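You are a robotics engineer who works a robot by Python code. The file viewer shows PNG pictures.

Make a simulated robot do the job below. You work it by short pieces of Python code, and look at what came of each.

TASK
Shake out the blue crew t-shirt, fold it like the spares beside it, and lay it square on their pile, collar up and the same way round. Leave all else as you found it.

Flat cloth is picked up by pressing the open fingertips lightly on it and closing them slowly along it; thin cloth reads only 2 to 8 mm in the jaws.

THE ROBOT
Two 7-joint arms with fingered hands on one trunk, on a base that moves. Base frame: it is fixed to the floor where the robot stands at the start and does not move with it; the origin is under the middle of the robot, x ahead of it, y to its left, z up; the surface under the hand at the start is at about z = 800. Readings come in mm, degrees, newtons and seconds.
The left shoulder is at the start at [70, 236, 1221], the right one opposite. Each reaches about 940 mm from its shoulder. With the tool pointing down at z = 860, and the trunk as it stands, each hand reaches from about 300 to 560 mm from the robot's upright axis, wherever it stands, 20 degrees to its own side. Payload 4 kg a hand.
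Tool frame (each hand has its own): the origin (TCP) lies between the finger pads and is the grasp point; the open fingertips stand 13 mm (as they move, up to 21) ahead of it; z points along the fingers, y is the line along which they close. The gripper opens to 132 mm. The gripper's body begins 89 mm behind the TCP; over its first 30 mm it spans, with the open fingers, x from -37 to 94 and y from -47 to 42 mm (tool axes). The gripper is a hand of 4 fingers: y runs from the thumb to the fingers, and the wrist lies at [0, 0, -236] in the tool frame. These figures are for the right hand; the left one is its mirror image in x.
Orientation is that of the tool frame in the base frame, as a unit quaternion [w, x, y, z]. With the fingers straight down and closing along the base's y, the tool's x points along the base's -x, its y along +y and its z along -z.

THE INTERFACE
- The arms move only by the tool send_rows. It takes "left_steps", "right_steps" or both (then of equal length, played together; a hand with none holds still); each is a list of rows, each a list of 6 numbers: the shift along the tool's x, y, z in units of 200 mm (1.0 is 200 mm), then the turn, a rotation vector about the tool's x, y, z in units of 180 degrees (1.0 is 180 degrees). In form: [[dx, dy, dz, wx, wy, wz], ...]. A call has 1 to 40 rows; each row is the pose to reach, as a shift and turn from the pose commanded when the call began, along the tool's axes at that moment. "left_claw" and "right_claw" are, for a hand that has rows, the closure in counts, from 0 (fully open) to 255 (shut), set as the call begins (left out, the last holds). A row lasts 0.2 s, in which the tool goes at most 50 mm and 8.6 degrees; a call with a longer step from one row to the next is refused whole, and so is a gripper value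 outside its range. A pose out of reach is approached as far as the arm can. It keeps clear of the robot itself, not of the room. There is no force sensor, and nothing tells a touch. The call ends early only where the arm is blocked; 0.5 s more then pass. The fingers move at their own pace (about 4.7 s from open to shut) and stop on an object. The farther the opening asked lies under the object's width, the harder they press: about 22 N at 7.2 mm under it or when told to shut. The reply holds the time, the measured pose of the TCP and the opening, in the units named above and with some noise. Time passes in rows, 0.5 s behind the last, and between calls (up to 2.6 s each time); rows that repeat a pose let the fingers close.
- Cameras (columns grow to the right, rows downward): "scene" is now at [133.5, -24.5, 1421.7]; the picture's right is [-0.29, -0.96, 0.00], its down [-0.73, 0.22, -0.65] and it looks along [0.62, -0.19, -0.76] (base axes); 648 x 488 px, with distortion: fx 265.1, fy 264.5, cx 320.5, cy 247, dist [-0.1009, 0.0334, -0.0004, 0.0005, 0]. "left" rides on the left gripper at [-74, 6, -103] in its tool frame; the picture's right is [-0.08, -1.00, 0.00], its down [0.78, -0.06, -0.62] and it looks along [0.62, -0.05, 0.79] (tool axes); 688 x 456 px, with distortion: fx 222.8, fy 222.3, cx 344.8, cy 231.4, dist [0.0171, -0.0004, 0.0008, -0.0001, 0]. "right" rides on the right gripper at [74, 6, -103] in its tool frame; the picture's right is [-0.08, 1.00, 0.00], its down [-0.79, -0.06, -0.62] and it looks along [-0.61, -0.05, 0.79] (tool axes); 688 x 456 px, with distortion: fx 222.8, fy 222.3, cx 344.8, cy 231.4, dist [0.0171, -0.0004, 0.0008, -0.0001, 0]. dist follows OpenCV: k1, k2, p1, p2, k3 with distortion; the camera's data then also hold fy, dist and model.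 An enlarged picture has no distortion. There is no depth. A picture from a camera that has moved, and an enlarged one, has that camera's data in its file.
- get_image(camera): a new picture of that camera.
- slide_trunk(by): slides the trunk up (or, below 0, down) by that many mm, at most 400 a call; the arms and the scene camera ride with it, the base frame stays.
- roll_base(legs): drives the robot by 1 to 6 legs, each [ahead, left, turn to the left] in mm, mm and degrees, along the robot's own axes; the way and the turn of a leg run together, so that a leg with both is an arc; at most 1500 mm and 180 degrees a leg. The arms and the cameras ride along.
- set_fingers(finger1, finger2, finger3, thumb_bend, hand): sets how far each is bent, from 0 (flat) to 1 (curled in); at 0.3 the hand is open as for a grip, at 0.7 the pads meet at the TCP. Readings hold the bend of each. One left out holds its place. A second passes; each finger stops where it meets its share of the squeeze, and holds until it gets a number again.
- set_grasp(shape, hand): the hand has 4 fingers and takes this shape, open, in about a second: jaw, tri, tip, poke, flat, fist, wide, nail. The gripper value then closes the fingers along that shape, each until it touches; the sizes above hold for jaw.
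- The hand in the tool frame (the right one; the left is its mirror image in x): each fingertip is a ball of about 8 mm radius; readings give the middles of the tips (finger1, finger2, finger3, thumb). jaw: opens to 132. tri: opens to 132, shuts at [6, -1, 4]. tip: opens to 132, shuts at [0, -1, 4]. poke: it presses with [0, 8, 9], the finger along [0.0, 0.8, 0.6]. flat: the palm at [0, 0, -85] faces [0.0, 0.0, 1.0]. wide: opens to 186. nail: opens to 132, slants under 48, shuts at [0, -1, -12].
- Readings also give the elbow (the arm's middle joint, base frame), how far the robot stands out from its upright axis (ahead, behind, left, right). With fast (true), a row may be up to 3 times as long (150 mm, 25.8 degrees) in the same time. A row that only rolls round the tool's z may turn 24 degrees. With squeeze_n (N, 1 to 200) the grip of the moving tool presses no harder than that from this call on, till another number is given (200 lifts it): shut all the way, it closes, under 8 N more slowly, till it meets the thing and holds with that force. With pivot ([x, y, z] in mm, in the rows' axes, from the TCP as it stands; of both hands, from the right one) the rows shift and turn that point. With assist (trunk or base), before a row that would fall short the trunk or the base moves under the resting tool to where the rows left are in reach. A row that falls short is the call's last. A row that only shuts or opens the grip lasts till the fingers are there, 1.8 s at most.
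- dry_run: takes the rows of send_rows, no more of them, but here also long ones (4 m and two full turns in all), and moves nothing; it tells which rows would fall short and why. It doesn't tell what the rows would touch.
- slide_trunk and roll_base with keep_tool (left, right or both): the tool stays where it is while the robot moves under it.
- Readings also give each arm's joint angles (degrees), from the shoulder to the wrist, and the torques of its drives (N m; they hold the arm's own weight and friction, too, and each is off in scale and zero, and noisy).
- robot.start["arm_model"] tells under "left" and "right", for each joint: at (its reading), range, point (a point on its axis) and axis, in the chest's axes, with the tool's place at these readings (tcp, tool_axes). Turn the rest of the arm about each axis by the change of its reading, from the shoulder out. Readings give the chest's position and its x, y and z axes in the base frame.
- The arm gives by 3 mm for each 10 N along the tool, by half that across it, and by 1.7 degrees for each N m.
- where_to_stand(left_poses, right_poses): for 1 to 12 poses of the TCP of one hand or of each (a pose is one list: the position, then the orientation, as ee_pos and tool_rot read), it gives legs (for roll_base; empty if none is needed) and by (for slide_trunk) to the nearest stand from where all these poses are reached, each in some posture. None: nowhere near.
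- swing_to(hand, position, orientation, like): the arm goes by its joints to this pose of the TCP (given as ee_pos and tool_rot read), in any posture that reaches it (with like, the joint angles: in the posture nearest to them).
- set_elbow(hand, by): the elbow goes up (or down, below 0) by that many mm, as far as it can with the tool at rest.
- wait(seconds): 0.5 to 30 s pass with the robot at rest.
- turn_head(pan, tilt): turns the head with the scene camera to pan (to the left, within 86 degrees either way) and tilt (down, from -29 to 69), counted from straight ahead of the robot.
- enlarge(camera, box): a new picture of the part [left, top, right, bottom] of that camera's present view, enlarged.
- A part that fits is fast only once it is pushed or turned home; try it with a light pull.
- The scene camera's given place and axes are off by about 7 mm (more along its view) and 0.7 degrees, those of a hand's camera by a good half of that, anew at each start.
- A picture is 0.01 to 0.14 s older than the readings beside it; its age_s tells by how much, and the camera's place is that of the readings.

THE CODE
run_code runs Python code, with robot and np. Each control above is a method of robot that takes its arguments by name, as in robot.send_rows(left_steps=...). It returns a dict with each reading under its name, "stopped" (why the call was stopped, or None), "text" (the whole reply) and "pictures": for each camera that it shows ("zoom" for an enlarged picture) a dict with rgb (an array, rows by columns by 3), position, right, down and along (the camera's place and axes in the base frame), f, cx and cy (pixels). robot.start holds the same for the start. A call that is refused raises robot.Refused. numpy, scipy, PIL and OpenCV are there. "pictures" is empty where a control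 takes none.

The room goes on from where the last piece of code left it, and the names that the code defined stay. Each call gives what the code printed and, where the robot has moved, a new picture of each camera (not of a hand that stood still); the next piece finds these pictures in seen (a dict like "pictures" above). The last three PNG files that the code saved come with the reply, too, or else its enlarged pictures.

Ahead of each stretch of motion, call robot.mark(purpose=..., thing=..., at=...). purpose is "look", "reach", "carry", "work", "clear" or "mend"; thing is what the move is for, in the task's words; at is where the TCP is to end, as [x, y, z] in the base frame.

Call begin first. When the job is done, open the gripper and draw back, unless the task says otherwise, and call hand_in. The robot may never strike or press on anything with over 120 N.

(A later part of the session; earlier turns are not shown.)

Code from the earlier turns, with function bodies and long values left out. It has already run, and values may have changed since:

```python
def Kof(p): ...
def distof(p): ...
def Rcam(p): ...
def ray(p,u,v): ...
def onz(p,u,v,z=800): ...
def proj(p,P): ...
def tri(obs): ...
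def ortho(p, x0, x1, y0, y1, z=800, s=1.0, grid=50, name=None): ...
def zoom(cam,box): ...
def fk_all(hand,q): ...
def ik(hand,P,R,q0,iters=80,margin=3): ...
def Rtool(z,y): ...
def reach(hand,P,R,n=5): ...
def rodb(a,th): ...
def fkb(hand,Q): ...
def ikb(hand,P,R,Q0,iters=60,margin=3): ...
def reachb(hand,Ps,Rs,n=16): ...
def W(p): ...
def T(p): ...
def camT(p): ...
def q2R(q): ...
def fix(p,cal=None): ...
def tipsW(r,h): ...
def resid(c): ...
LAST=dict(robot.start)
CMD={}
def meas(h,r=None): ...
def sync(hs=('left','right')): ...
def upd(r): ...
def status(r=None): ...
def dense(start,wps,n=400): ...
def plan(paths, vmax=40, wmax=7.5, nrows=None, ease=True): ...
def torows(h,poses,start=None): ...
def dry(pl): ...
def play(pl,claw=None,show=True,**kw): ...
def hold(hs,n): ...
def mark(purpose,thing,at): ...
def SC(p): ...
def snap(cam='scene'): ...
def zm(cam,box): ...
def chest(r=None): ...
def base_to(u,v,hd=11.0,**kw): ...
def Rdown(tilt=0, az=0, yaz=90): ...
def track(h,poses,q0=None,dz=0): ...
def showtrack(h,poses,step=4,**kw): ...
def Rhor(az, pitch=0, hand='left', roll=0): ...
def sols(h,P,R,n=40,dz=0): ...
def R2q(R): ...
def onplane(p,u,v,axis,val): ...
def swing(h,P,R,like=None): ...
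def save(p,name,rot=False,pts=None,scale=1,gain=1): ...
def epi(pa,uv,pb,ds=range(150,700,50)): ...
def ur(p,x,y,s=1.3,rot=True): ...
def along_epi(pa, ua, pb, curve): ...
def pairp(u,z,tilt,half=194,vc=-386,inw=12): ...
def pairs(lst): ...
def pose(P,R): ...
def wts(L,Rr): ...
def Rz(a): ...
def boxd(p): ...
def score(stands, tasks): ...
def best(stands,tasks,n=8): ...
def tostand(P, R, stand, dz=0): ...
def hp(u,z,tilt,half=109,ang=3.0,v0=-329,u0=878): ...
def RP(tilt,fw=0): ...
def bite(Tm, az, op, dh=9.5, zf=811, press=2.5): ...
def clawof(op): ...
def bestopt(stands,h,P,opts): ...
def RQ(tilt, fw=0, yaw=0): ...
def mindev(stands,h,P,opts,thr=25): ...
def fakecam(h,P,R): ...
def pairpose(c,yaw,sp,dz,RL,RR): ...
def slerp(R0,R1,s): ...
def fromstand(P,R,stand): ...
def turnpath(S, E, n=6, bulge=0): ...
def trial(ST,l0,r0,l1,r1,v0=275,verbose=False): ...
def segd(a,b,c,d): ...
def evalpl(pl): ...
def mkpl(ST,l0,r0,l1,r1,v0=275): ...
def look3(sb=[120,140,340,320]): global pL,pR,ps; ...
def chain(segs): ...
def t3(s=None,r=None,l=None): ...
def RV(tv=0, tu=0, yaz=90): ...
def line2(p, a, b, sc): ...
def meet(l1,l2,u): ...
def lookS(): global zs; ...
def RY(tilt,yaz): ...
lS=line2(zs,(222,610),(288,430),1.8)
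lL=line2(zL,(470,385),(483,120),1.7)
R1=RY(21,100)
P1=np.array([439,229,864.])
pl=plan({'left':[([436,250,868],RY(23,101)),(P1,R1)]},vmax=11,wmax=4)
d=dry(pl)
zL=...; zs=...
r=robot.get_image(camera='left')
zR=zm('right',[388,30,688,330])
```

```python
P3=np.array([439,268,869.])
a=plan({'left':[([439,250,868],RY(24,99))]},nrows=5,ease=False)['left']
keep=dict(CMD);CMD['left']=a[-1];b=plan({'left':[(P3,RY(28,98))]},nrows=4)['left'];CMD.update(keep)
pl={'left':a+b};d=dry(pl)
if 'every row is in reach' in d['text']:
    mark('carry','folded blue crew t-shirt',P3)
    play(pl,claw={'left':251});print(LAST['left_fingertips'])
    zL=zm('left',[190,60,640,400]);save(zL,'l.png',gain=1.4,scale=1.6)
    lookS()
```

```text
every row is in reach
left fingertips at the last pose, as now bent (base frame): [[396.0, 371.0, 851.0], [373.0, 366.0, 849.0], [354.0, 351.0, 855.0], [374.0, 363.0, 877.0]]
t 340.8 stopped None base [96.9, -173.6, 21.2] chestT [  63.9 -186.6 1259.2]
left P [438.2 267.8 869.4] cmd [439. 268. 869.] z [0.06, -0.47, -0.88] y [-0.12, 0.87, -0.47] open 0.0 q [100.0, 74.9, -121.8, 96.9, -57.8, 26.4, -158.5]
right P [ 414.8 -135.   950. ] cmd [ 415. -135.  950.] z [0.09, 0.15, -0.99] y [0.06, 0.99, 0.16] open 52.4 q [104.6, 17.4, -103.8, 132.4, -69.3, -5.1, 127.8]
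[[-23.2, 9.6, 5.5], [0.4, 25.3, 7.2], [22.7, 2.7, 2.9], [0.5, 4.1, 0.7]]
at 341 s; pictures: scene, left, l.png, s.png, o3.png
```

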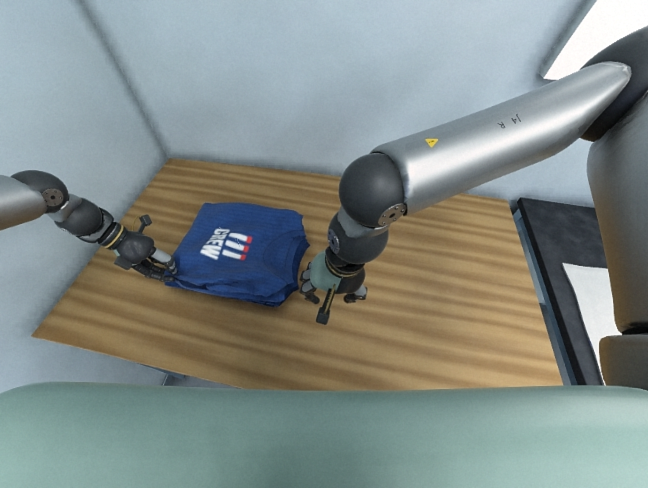

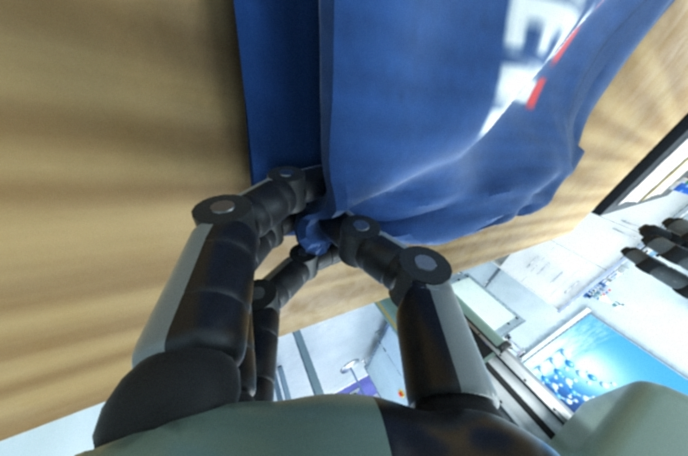

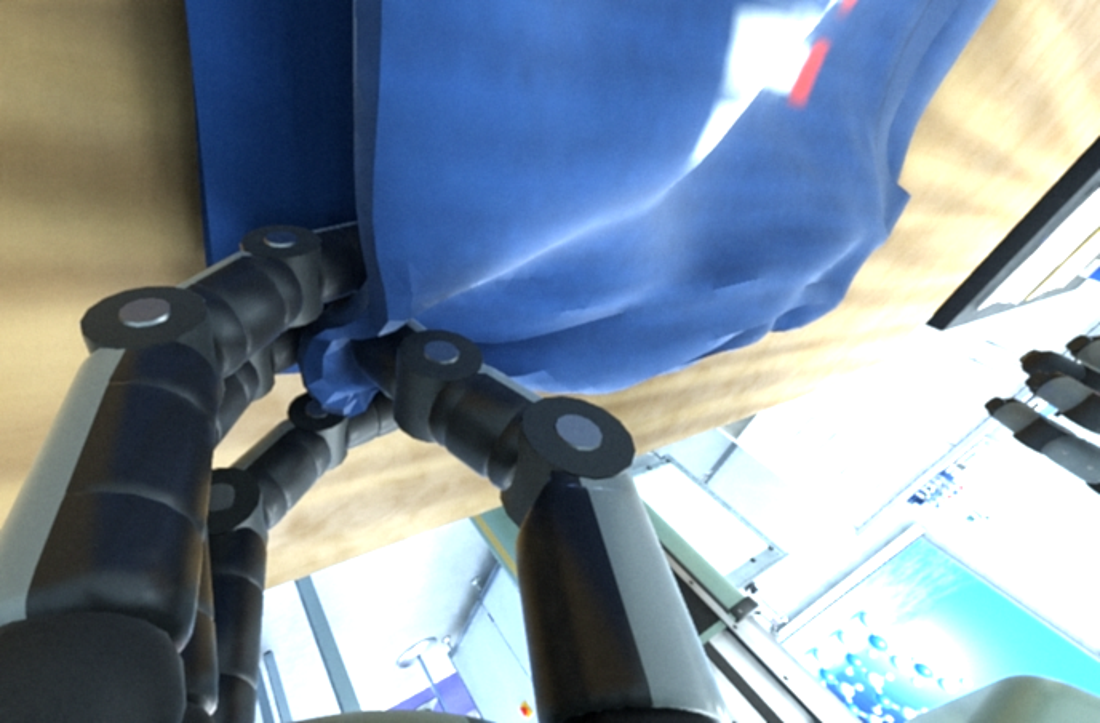

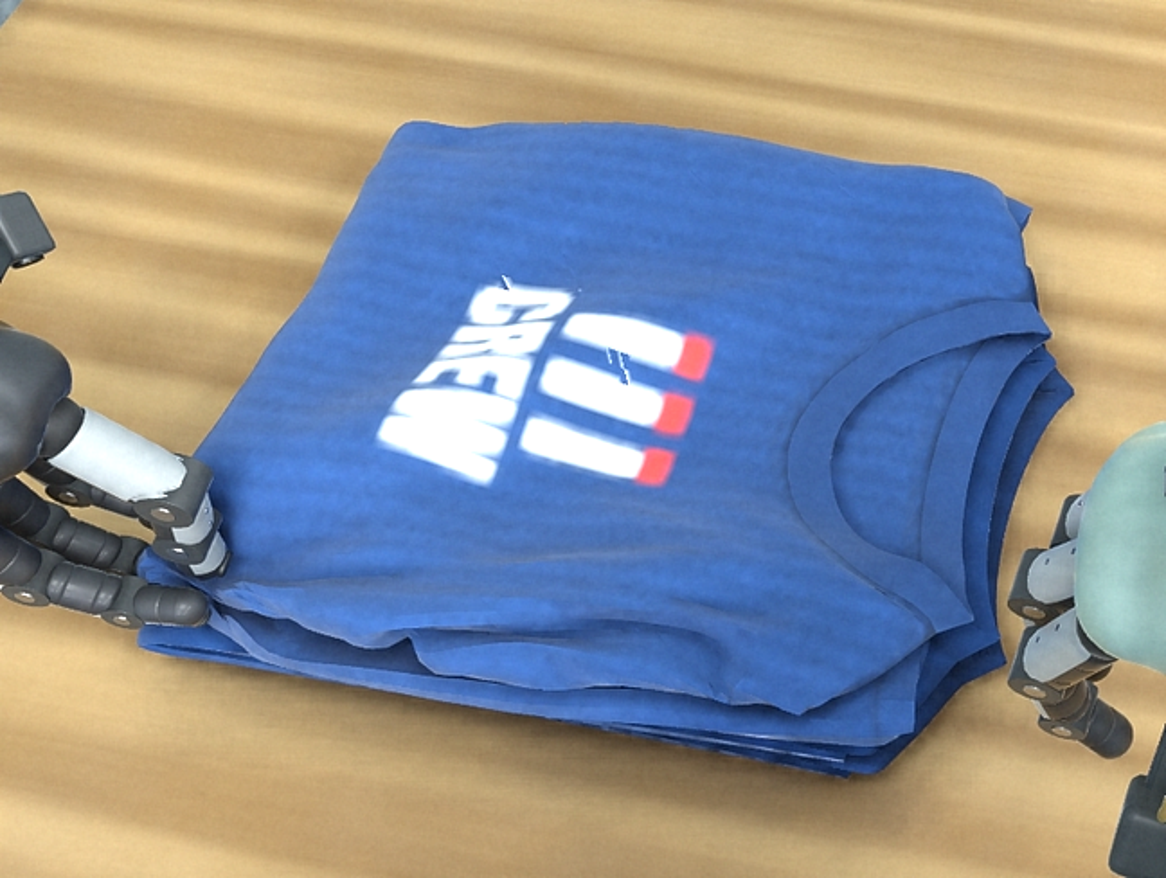

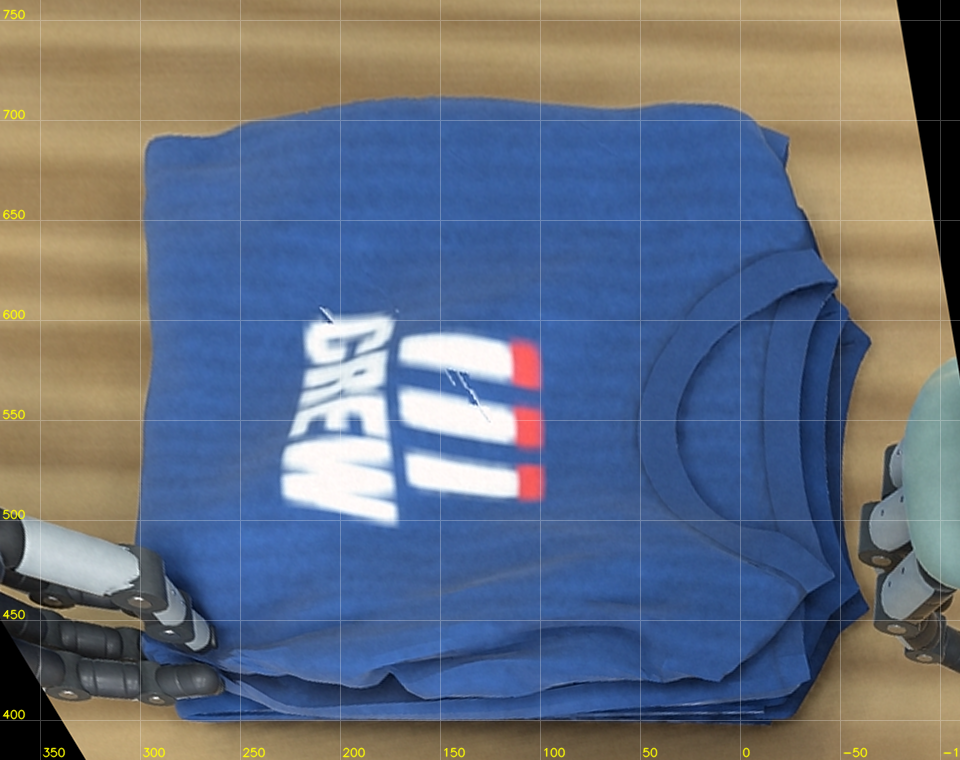

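```python
mark('clear','folded blue crew t-shirt',CMD['left'][0])
r=upd(robot.set_fingers(hand='left',finger1=0.62,finger2=0.53,finger3=0.64,thumb_bend=0.5))
print(LAST['left_fingertips'])
zL=zm('left',[190,60,640,400]);save(zL,'l.png',gain=1.4,scale=1.6)
zs=zm('scene',[140,225,240,305]);save(zs,'s.png',gain=1.25,scale=1.4);status()
```

```text
[[-23.2, 20.8, 5.0], [-0.7, 39.5, 4.8], [23.6, 18.3, 4.6], [-0.1, -33.3, 3.7]]
t 342.3 stopped None base [96.9, -173.6, 21.2] chestT [  63.5 -187.  1259.2]
left P [438.7 267.7 870.9] cmd [439. 268. 869.] z [0.06, -0.47, -0.88] y [-0.12, 0.87, -0.47] open 43.6 q [100.1, 74.8, -121.7, 97.0, -57.9, 26.3, -158.5]
right P [ 414.6 -135.2  950.1] cmd [ 415. -135.  950.] z [0.09, 0.15, -0.98] y [0.06, 0.99, 0.16] open 52.4 q [104.6, 17.3, -103.9, 132.4, -69.3, -5.1, 127.8]
at 343 s; pictures: scene, left, l.png, s.png
```

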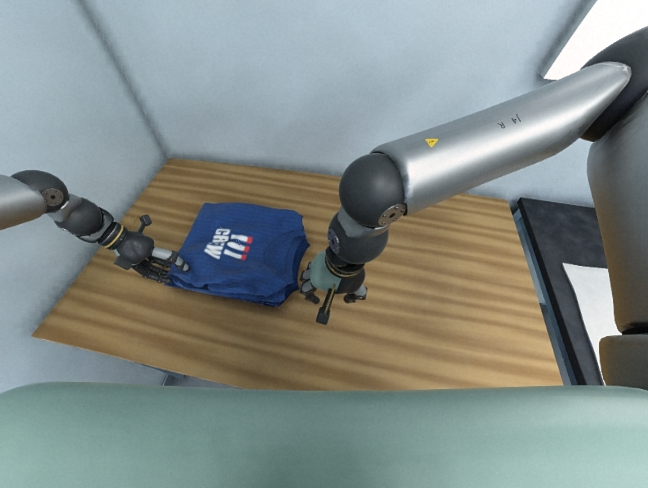

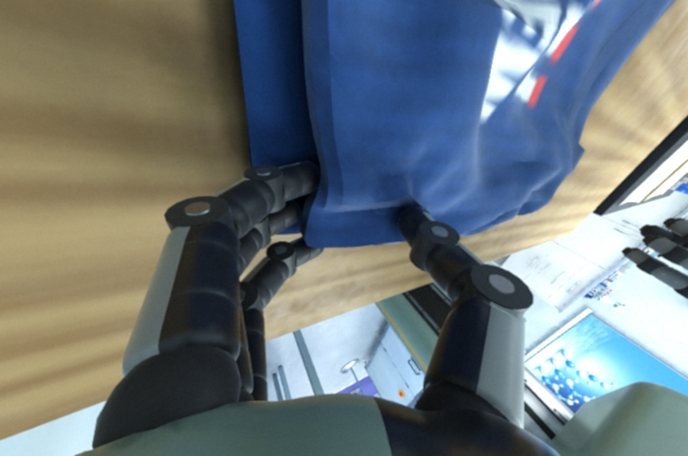

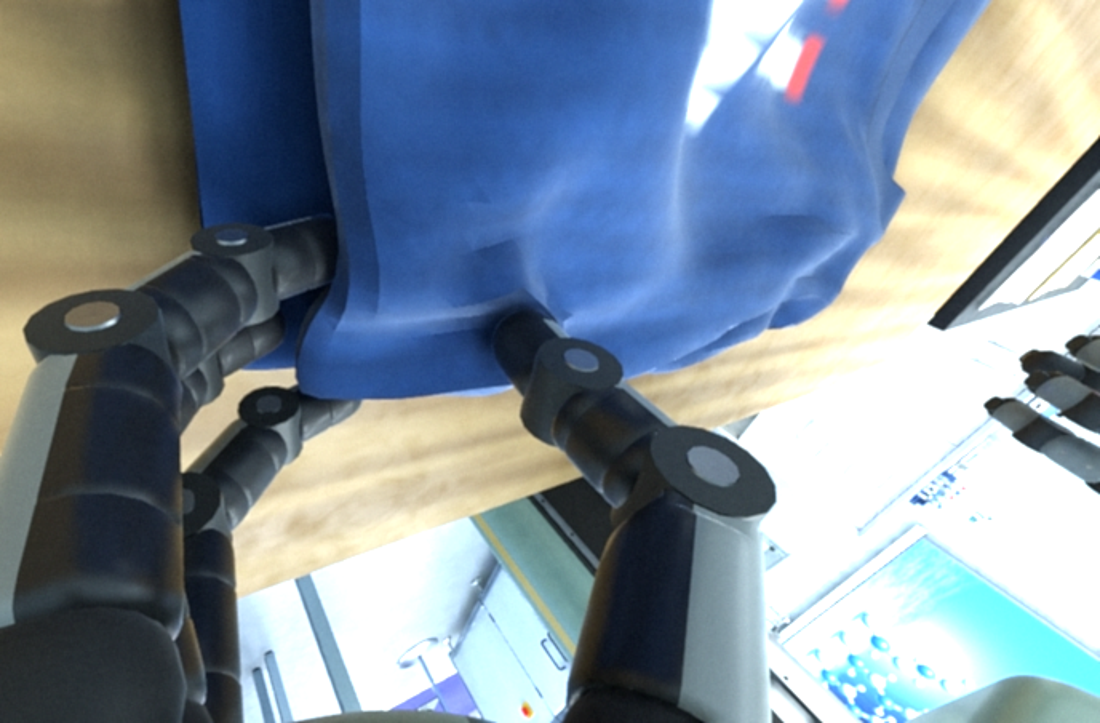

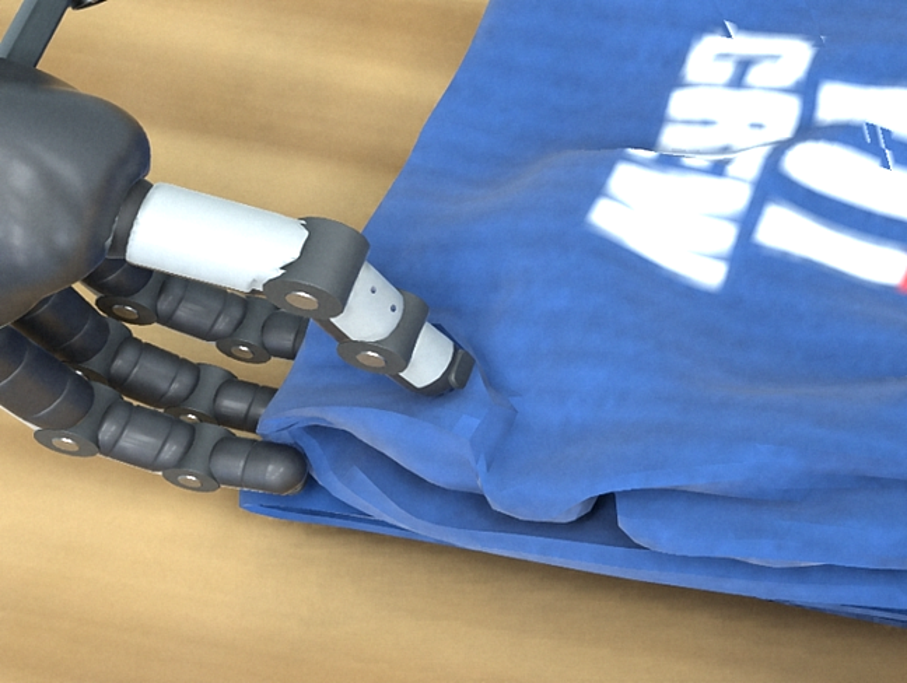

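```python
wp=[([436,305,872],RY(22,100)),([440,335,925],RY(20,102))]
pl=chain([([dict(left=wp[0],right=CMD['right'])],dict(vmax=12)),([dict(left=wp[1],right=CMD['right'])],dict(vmax=26))]);pl={'left':pl['left']}
d=dry(pl)
if 'every row is in reach' in d['text']:
    mark('clear','folded blue crew t-shirt',wp[-1][0])
    play(pl)
    zL=zm('left',[290,0,688,330]);save(zL,'l.png',gain=1.4,scale=1.7)
    lookS()
```

```text
every row is in reach
left fingertips at the last pose, as now bent (base frame): [[382.0, 438.0, 913.0], [356.0, 440.0, 909.0], [341.0, 417.0, 914.0], [384.0, 375.0, 937.0]]
t 345.4 stopped None base [96.9, -173.6, 21.2] chestT [  63.7 -186.3 1256.7]
left P [439.6 335.1 925.2] cmd [440. 335. 925.] z [0.07, -0.34, -0.94] y [-0.19, 0.92, -0.34] open 52.8 q [112.5, 76.6, -123.4, 93.6, -71.5, 23.3, -160.7]
right P [ 414.9 -134.9  950.2] cmd [ 415. -135.  950.] z [0.09, 0.15, -0.99] y [0.06, 0.99, 0.16] open 52.4 q [104.9, 17.5, -103.6, 132.6, -69.4, -4.7, 127.9]
at 345 s; pictures: scene, left, l.png, s.png, o3.png
```

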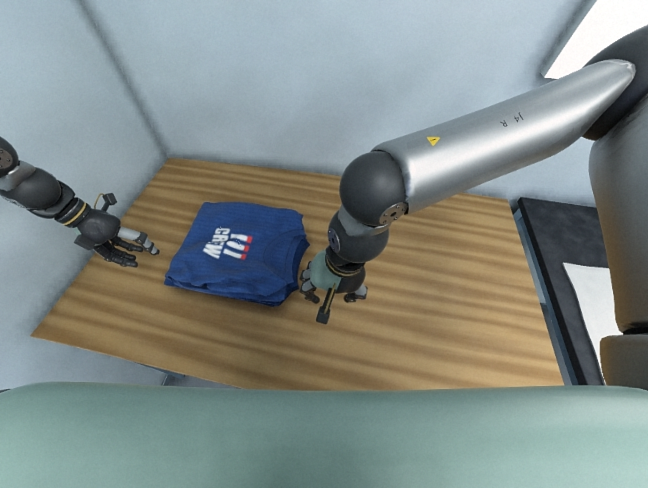

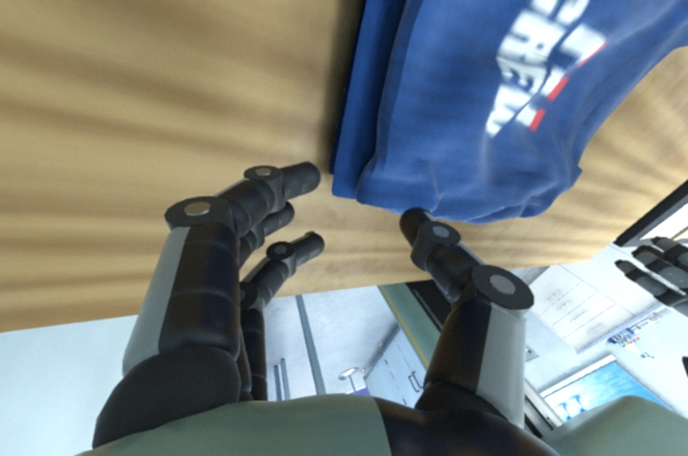

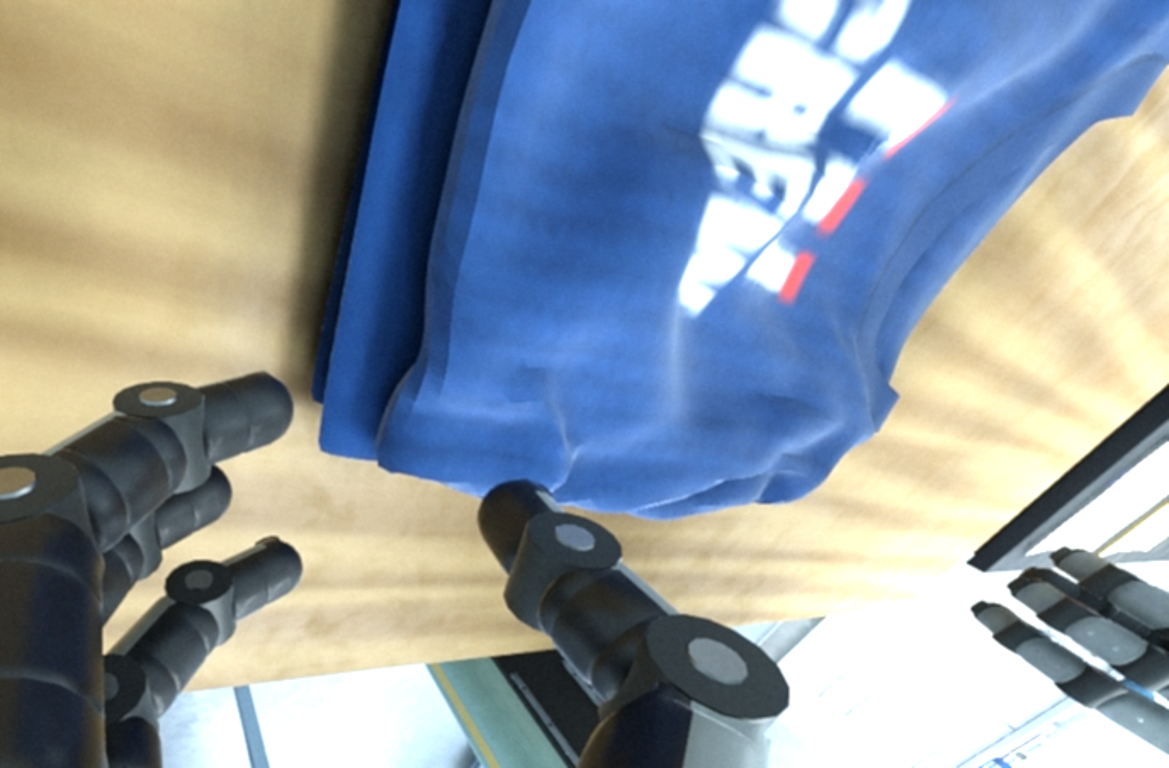

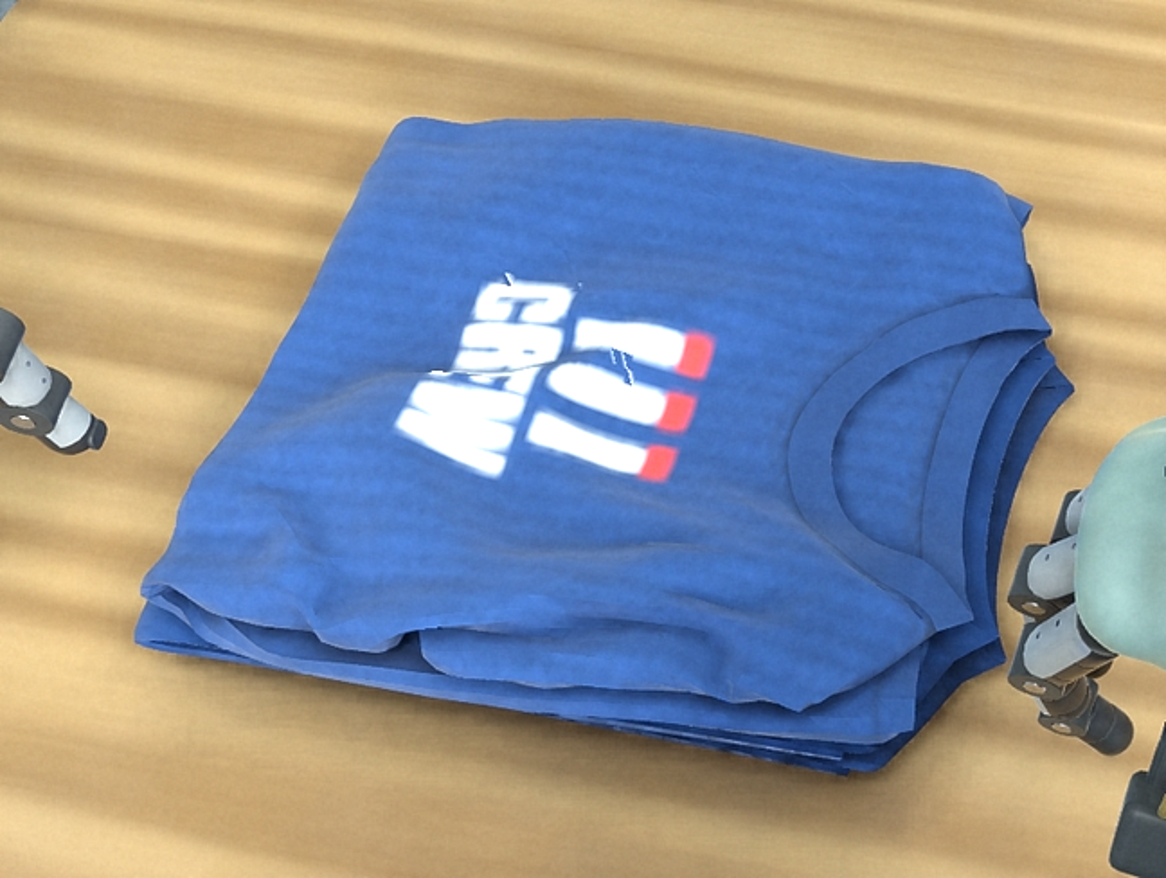

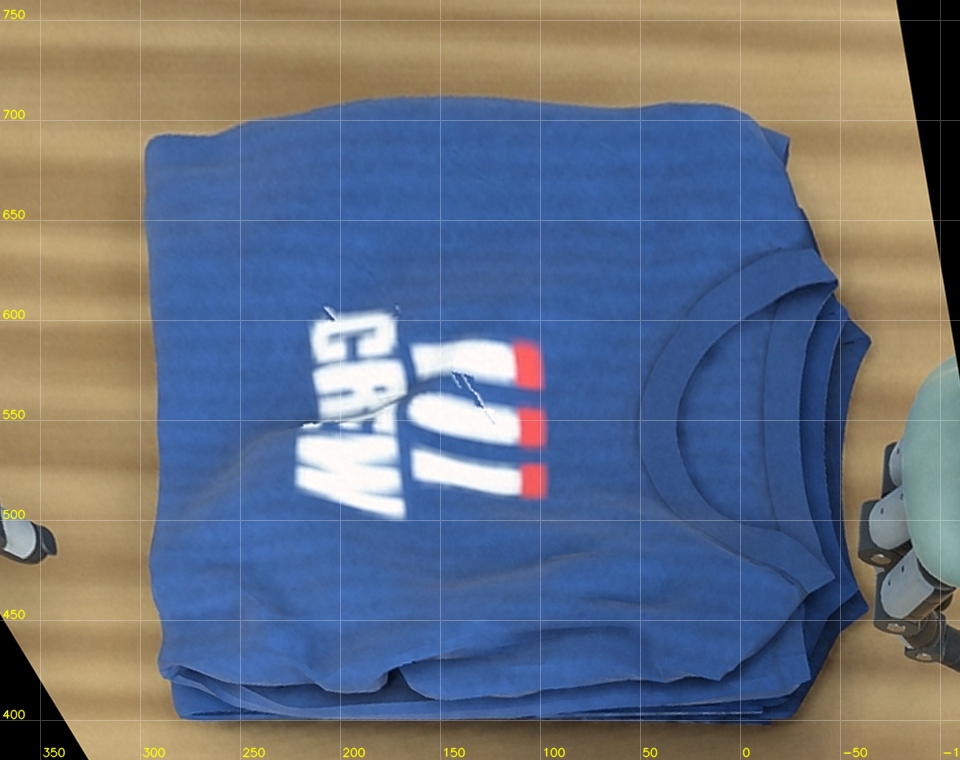

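```python
zR=zm('right',[388,30,688,330]);save(zR,'r.png',gain=1.4,scale=1.6)
def t4(s=None,l=None,r=None):
    o=[]
    if s: o.append((zs,s[0]/1.8,s[1]/1.8))
    if l: o.append((zL,l[0]/1.7,l[1]/1.7))
    if r: o.append((zR,r[0]/1.6,r[1]/1.6))
    X,res=tri(o);return X.round().tolist(),res.tolist()
print('near fold corner',t4((143,592),(380,462)))
print('spare near corner',t4((137,638),(322,450)))
print('W bottom',t4((395,425),(680,295)),'W top',t4((502,478),(700,315)))
print('red near',t4((665,482),(793,303)))
print('kink',t4((312,620),(572,480)))
print('near collar tip',t4((972,620),(898,395)),'far collar tip',t4((1052,332),(1130,117)))
lS=line2(zs,(190,490),(320,270),1.8);lL=line2(zL,(425,300),(490,5),1.7)
print('fold',[meet(lS,lL,u).round() for u in (480,550,600)])
ps2=zm('scene',[158,250,308,315]);save(ps2,'s.png',gain=1.3,scale=2)
```

```text
near fold corner ([420.0, 288.0, 854.0], [2.1, 2.1])
spare near corner ([410.0, 301.0, 826.0], [2.9, 2.9])
W bottom ([504.0, 207.0, 875.0], [0.0, 0.0]) W top ([499.0, 164.0, 855.0], [0.8, 0.8])
red near ([514.0, 98.0, 848.0], [1.3, 1.3])
kink ([421.0, 202.0, 869.0], [4.9, 4.9])
near collar tip ([483.0, -47.0, 848.0], [9.4, 9.4]) far collar tip ([626.0, -48.0, 846.0], [3.1, 3.1])
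fold [array([480., 292., 853.]), array([550., 297., 846.]), array([600., 301., 841.])]
at 345 s; pictures: r.png, s.png
```

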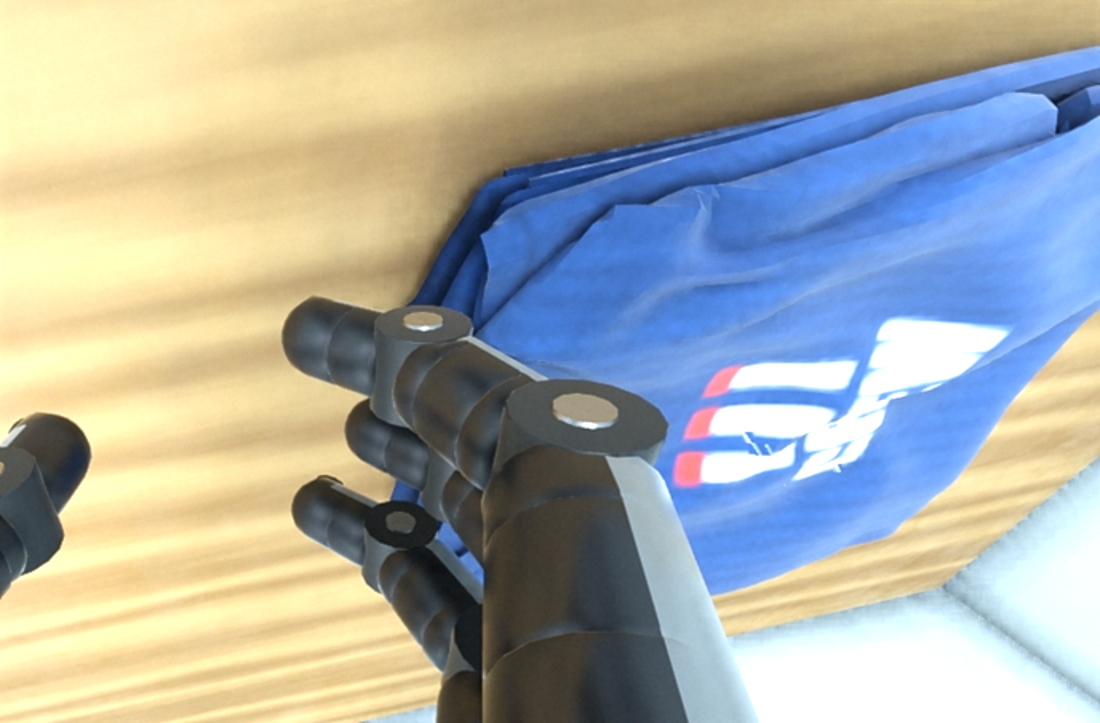

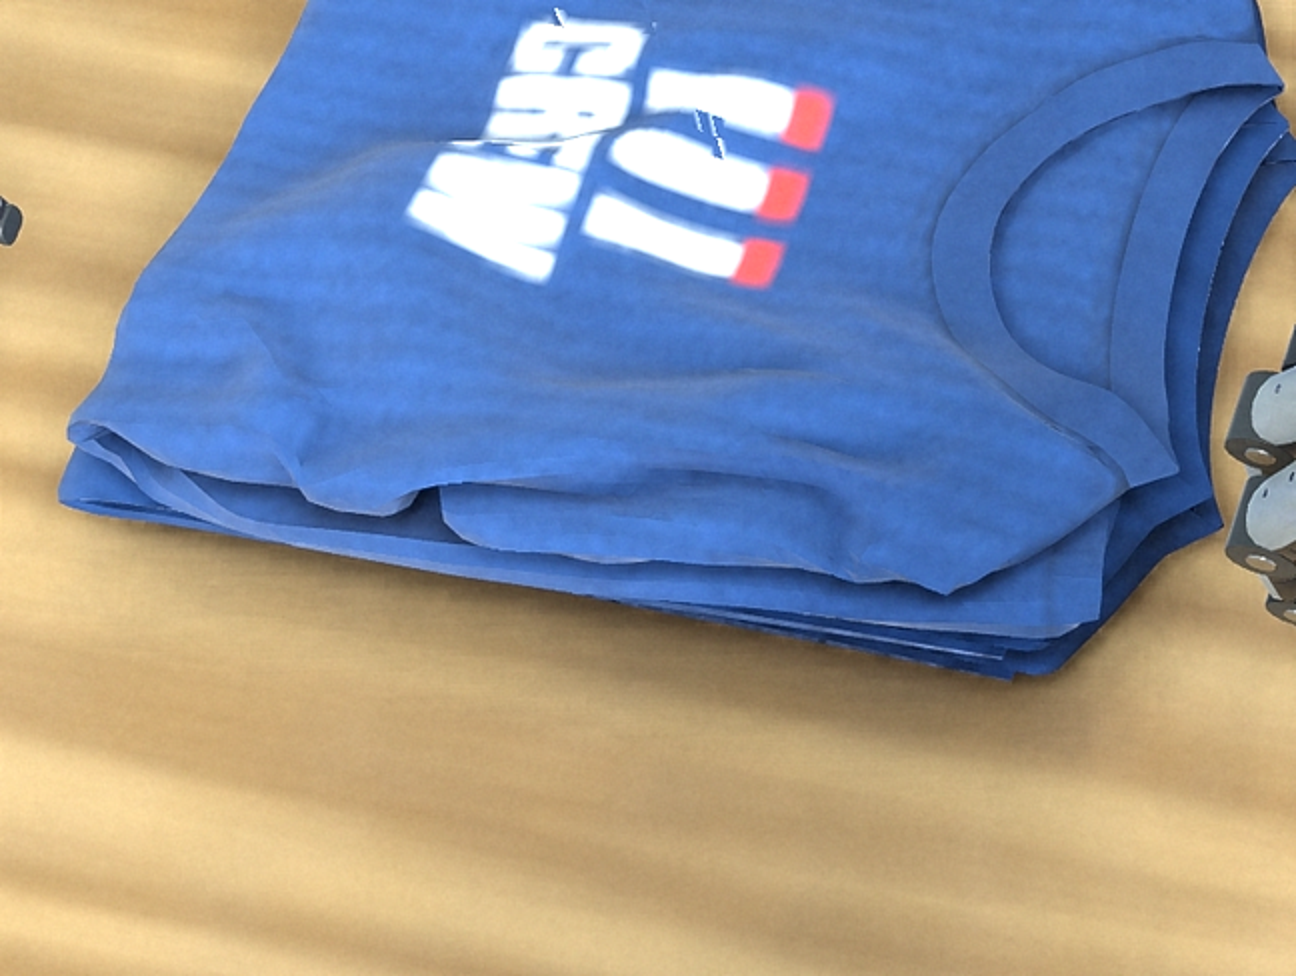

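```python
Rp=Rdown(0,0,102);Pp=np.array([478,166,868.])
wp=[([455,270,930],RY(10,102)),([476,180,905],Rp)]
pl=chain([([dict(left=w,right=CMD['right']) for w in wp+[(Pp+[0,0,12],Rp)]],dict(vmax=32)),([dict(left=(Pp,Rp),right=CMD['right'])],dict(vmax=6,ease=False))]);pl={'left':pl['left']}
d=dry(pl);showtrack('left',pl['left'],4)
if 'every row is in reach' in d['text']:
    mark('reach','front of the folded t-shirt',Pp)
    play(pl);print([T(x).round() for x in tipsW(LAST,'left')])
    zL=zm('left',[190,60,640,400]);save(zL,'l.png',gain=1.4,scale=1.5)
    lookS()
```

```text
every row is in reach
left fingertips at the last pose, as now bent (base frame): [[451.0, 282.0, 863.0], [424.0, 287.0, 863.0], [409.0, 261.0, 863.0], [454.0, 214.0, 865.0]]
0 [442.5 324.3 927. ] [ 112.5   75.3 -123.    95.8  -71.3   21.3 -157.2] err 0.0 0.0 elbow [ 140.1  401.6 1283.3]
4 [469.6 209.9 919.5] [ 109.6   59.  -120.6  111.8  -70.8    6.5 -126.9] err 0.0 0.0 elbow [ 231.4  371.4 1308.8]
8 [478. 166. 874.] [ 103.2   49.2 -121.2  111.3  -67.4    0.4 -118.2] err 0.0 0.0 elbow [ 285.9  342.2 1296.4]
9 [478. 166. 868.] [ 102.5   49.  -121.4  110.9  -66.8   -0.1 -118.4] err 0.0 0.0 elbow [ 287.3  341.6 1293.4]
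max err 0.18323398504935806 0.010592416772135998
t 347.7 stopped None base [96.9, -173.6, 21.2] chestT [  64.2 -187.3 1257.9]
left P [477.6 165.7 869.4] cmd [478. 166. 868.] z [-0.0, -0.0, -1.0] y [-0.21, 0.98, 0.0] open 52.6 q [101.9, 49.9, -120.2, 111.5, -67.7, -0.5, -118.4]
right P [ 414.6 -135.1  950.1] cmd [ 415. -135.  950.] z [0.09, 0.15, -0.98] y [0.06, 0.99, 0.16] open 52.4 q [104.8, 17.2, -103.7, 132.5, -69.4, -4.9, 128.0]
[array([496., 191., 864.]), array([470., 201., 865.]), array([451., 179., 865.]), array([487., 124., 867.])]
at 348 s; pictures: scene, left, l.png, s.png, o3.png
```

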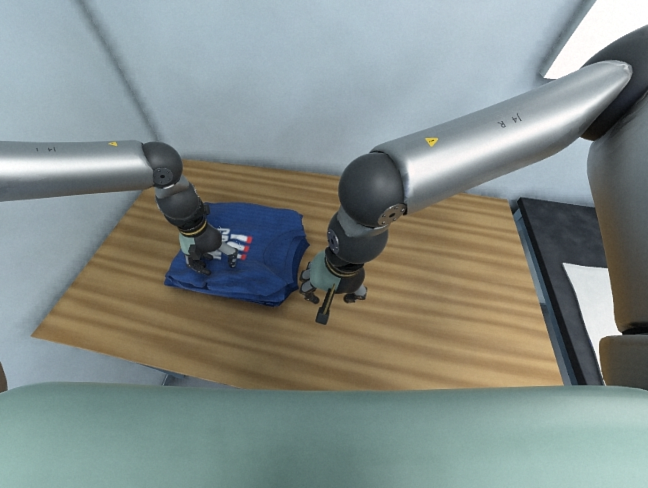

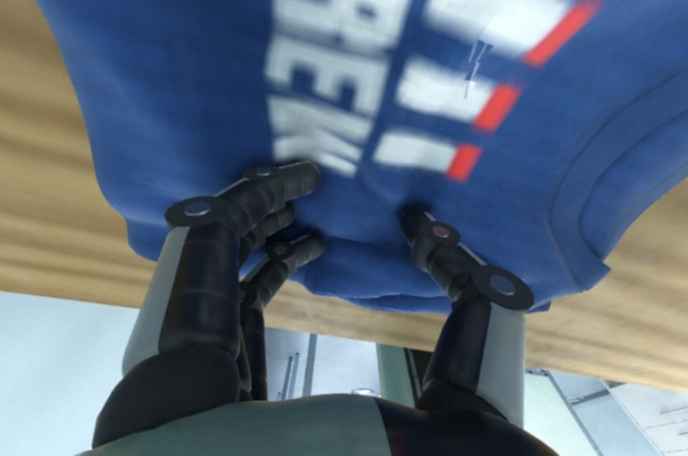

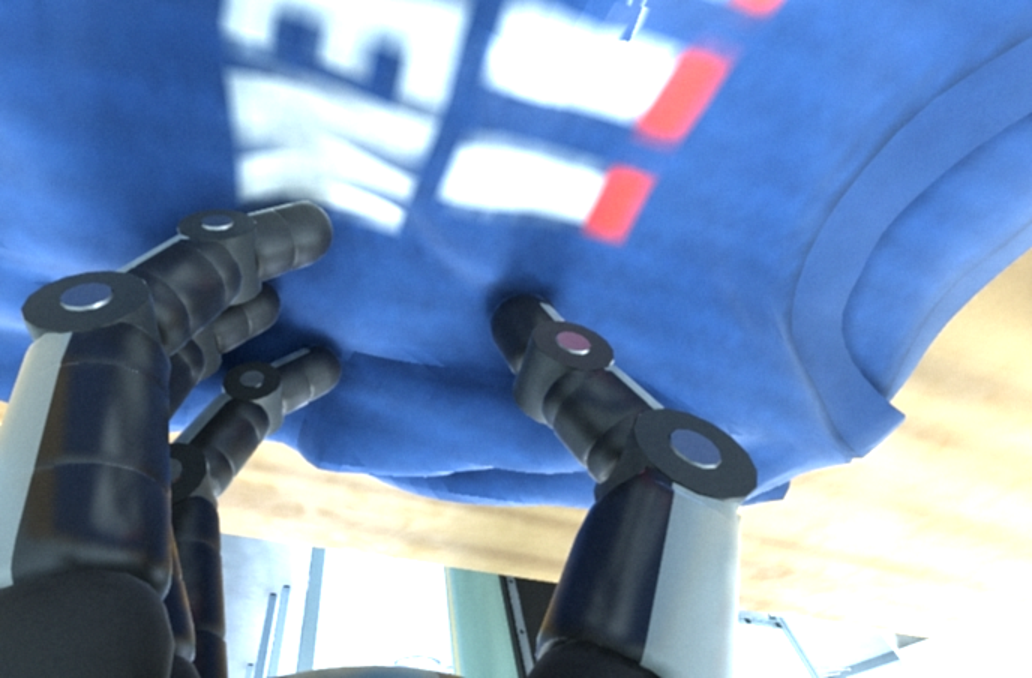

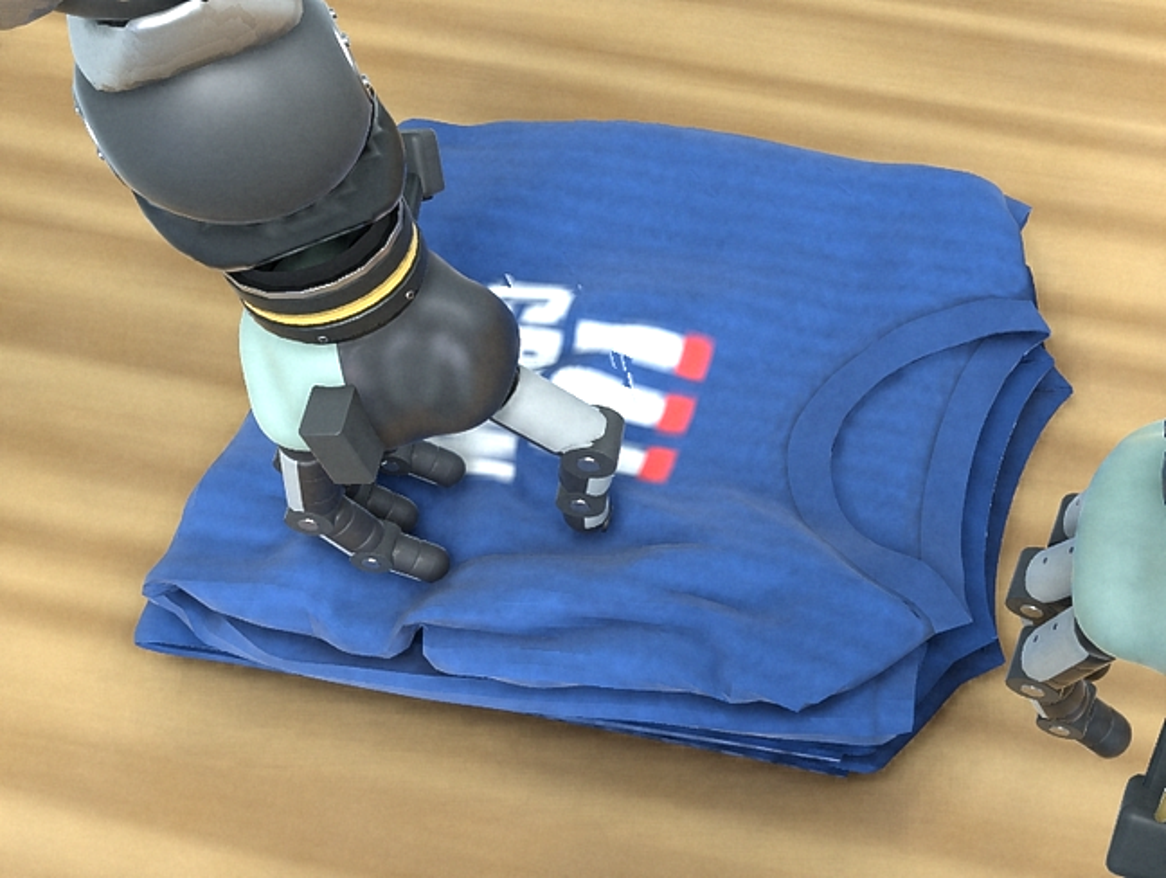

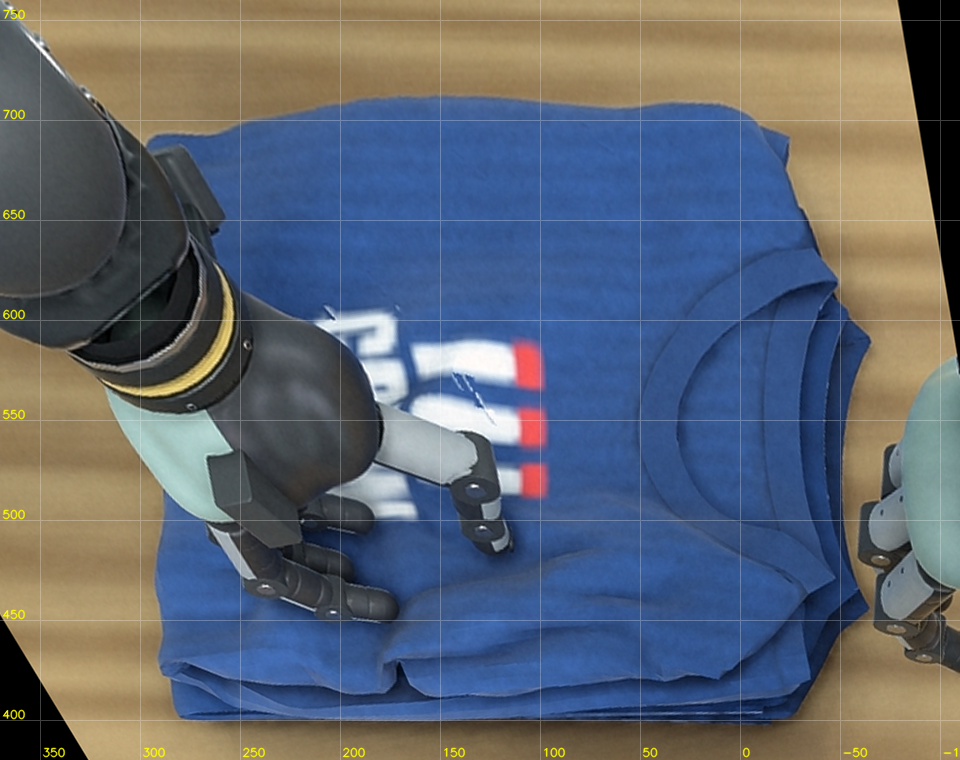

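```python
Pq=Pp+[-12,-7,-1.5]
mark('work','front of the folded t-shirt',Pq)
pl=chain([([dict(left=(Pq,Rp),right=CMD['right'])],dict(vmax=5))]);play({'left':pl['left']},show=False)
wp=[(Pq+[0,0,38],Rp),([440,320,965],RY(16,102))]
pl=plan({'left':wp},vmax=34);d=dry(pl)
if 'every row is in reach' in d['text']:
    mark('clear','folded blue crew t-shirt',wp[-1][0])
    play(pl)
    zL=zm('left',[290,0,688,330]);save(zL,'l.png',gain=1.4,scale=1.7)
    lookS()
```

```text
every row is in reach
left fingertips at the last pose, as now bent (base frame): [[384.0, 424.0, 955.0], [358.0, 428.0, 951.0], [343.0, 403.0, 956.0], [387.0, 359.0, 974.0]]
t 351.3 stopped None base [96.9, -173.6, 21.2] chestT [  63.8 -186.5 1258.9]
left P [439.2 320.1 965.3] cmd [440. 320. 965.] z [0.06, -0.27, -0.96] y [-0.2, 0.94, -0.27] open 52.8 q [114.3, 76.7, -117.1, 99.3, -79.2, 19.3, -155.2]
right P [ 414.8 -135.1  949.9] cmd [ 415. -135.  950.] z [0.09, 0.15, -0.99] y [0.06, 0.99, 0.16] open 52.4 q [104.7, 17.5, -103.8, 132.5, -69.3, -5.1, 127.8]
at 351 s; pictures: scene, left, l.png, s.png, o3.png
```

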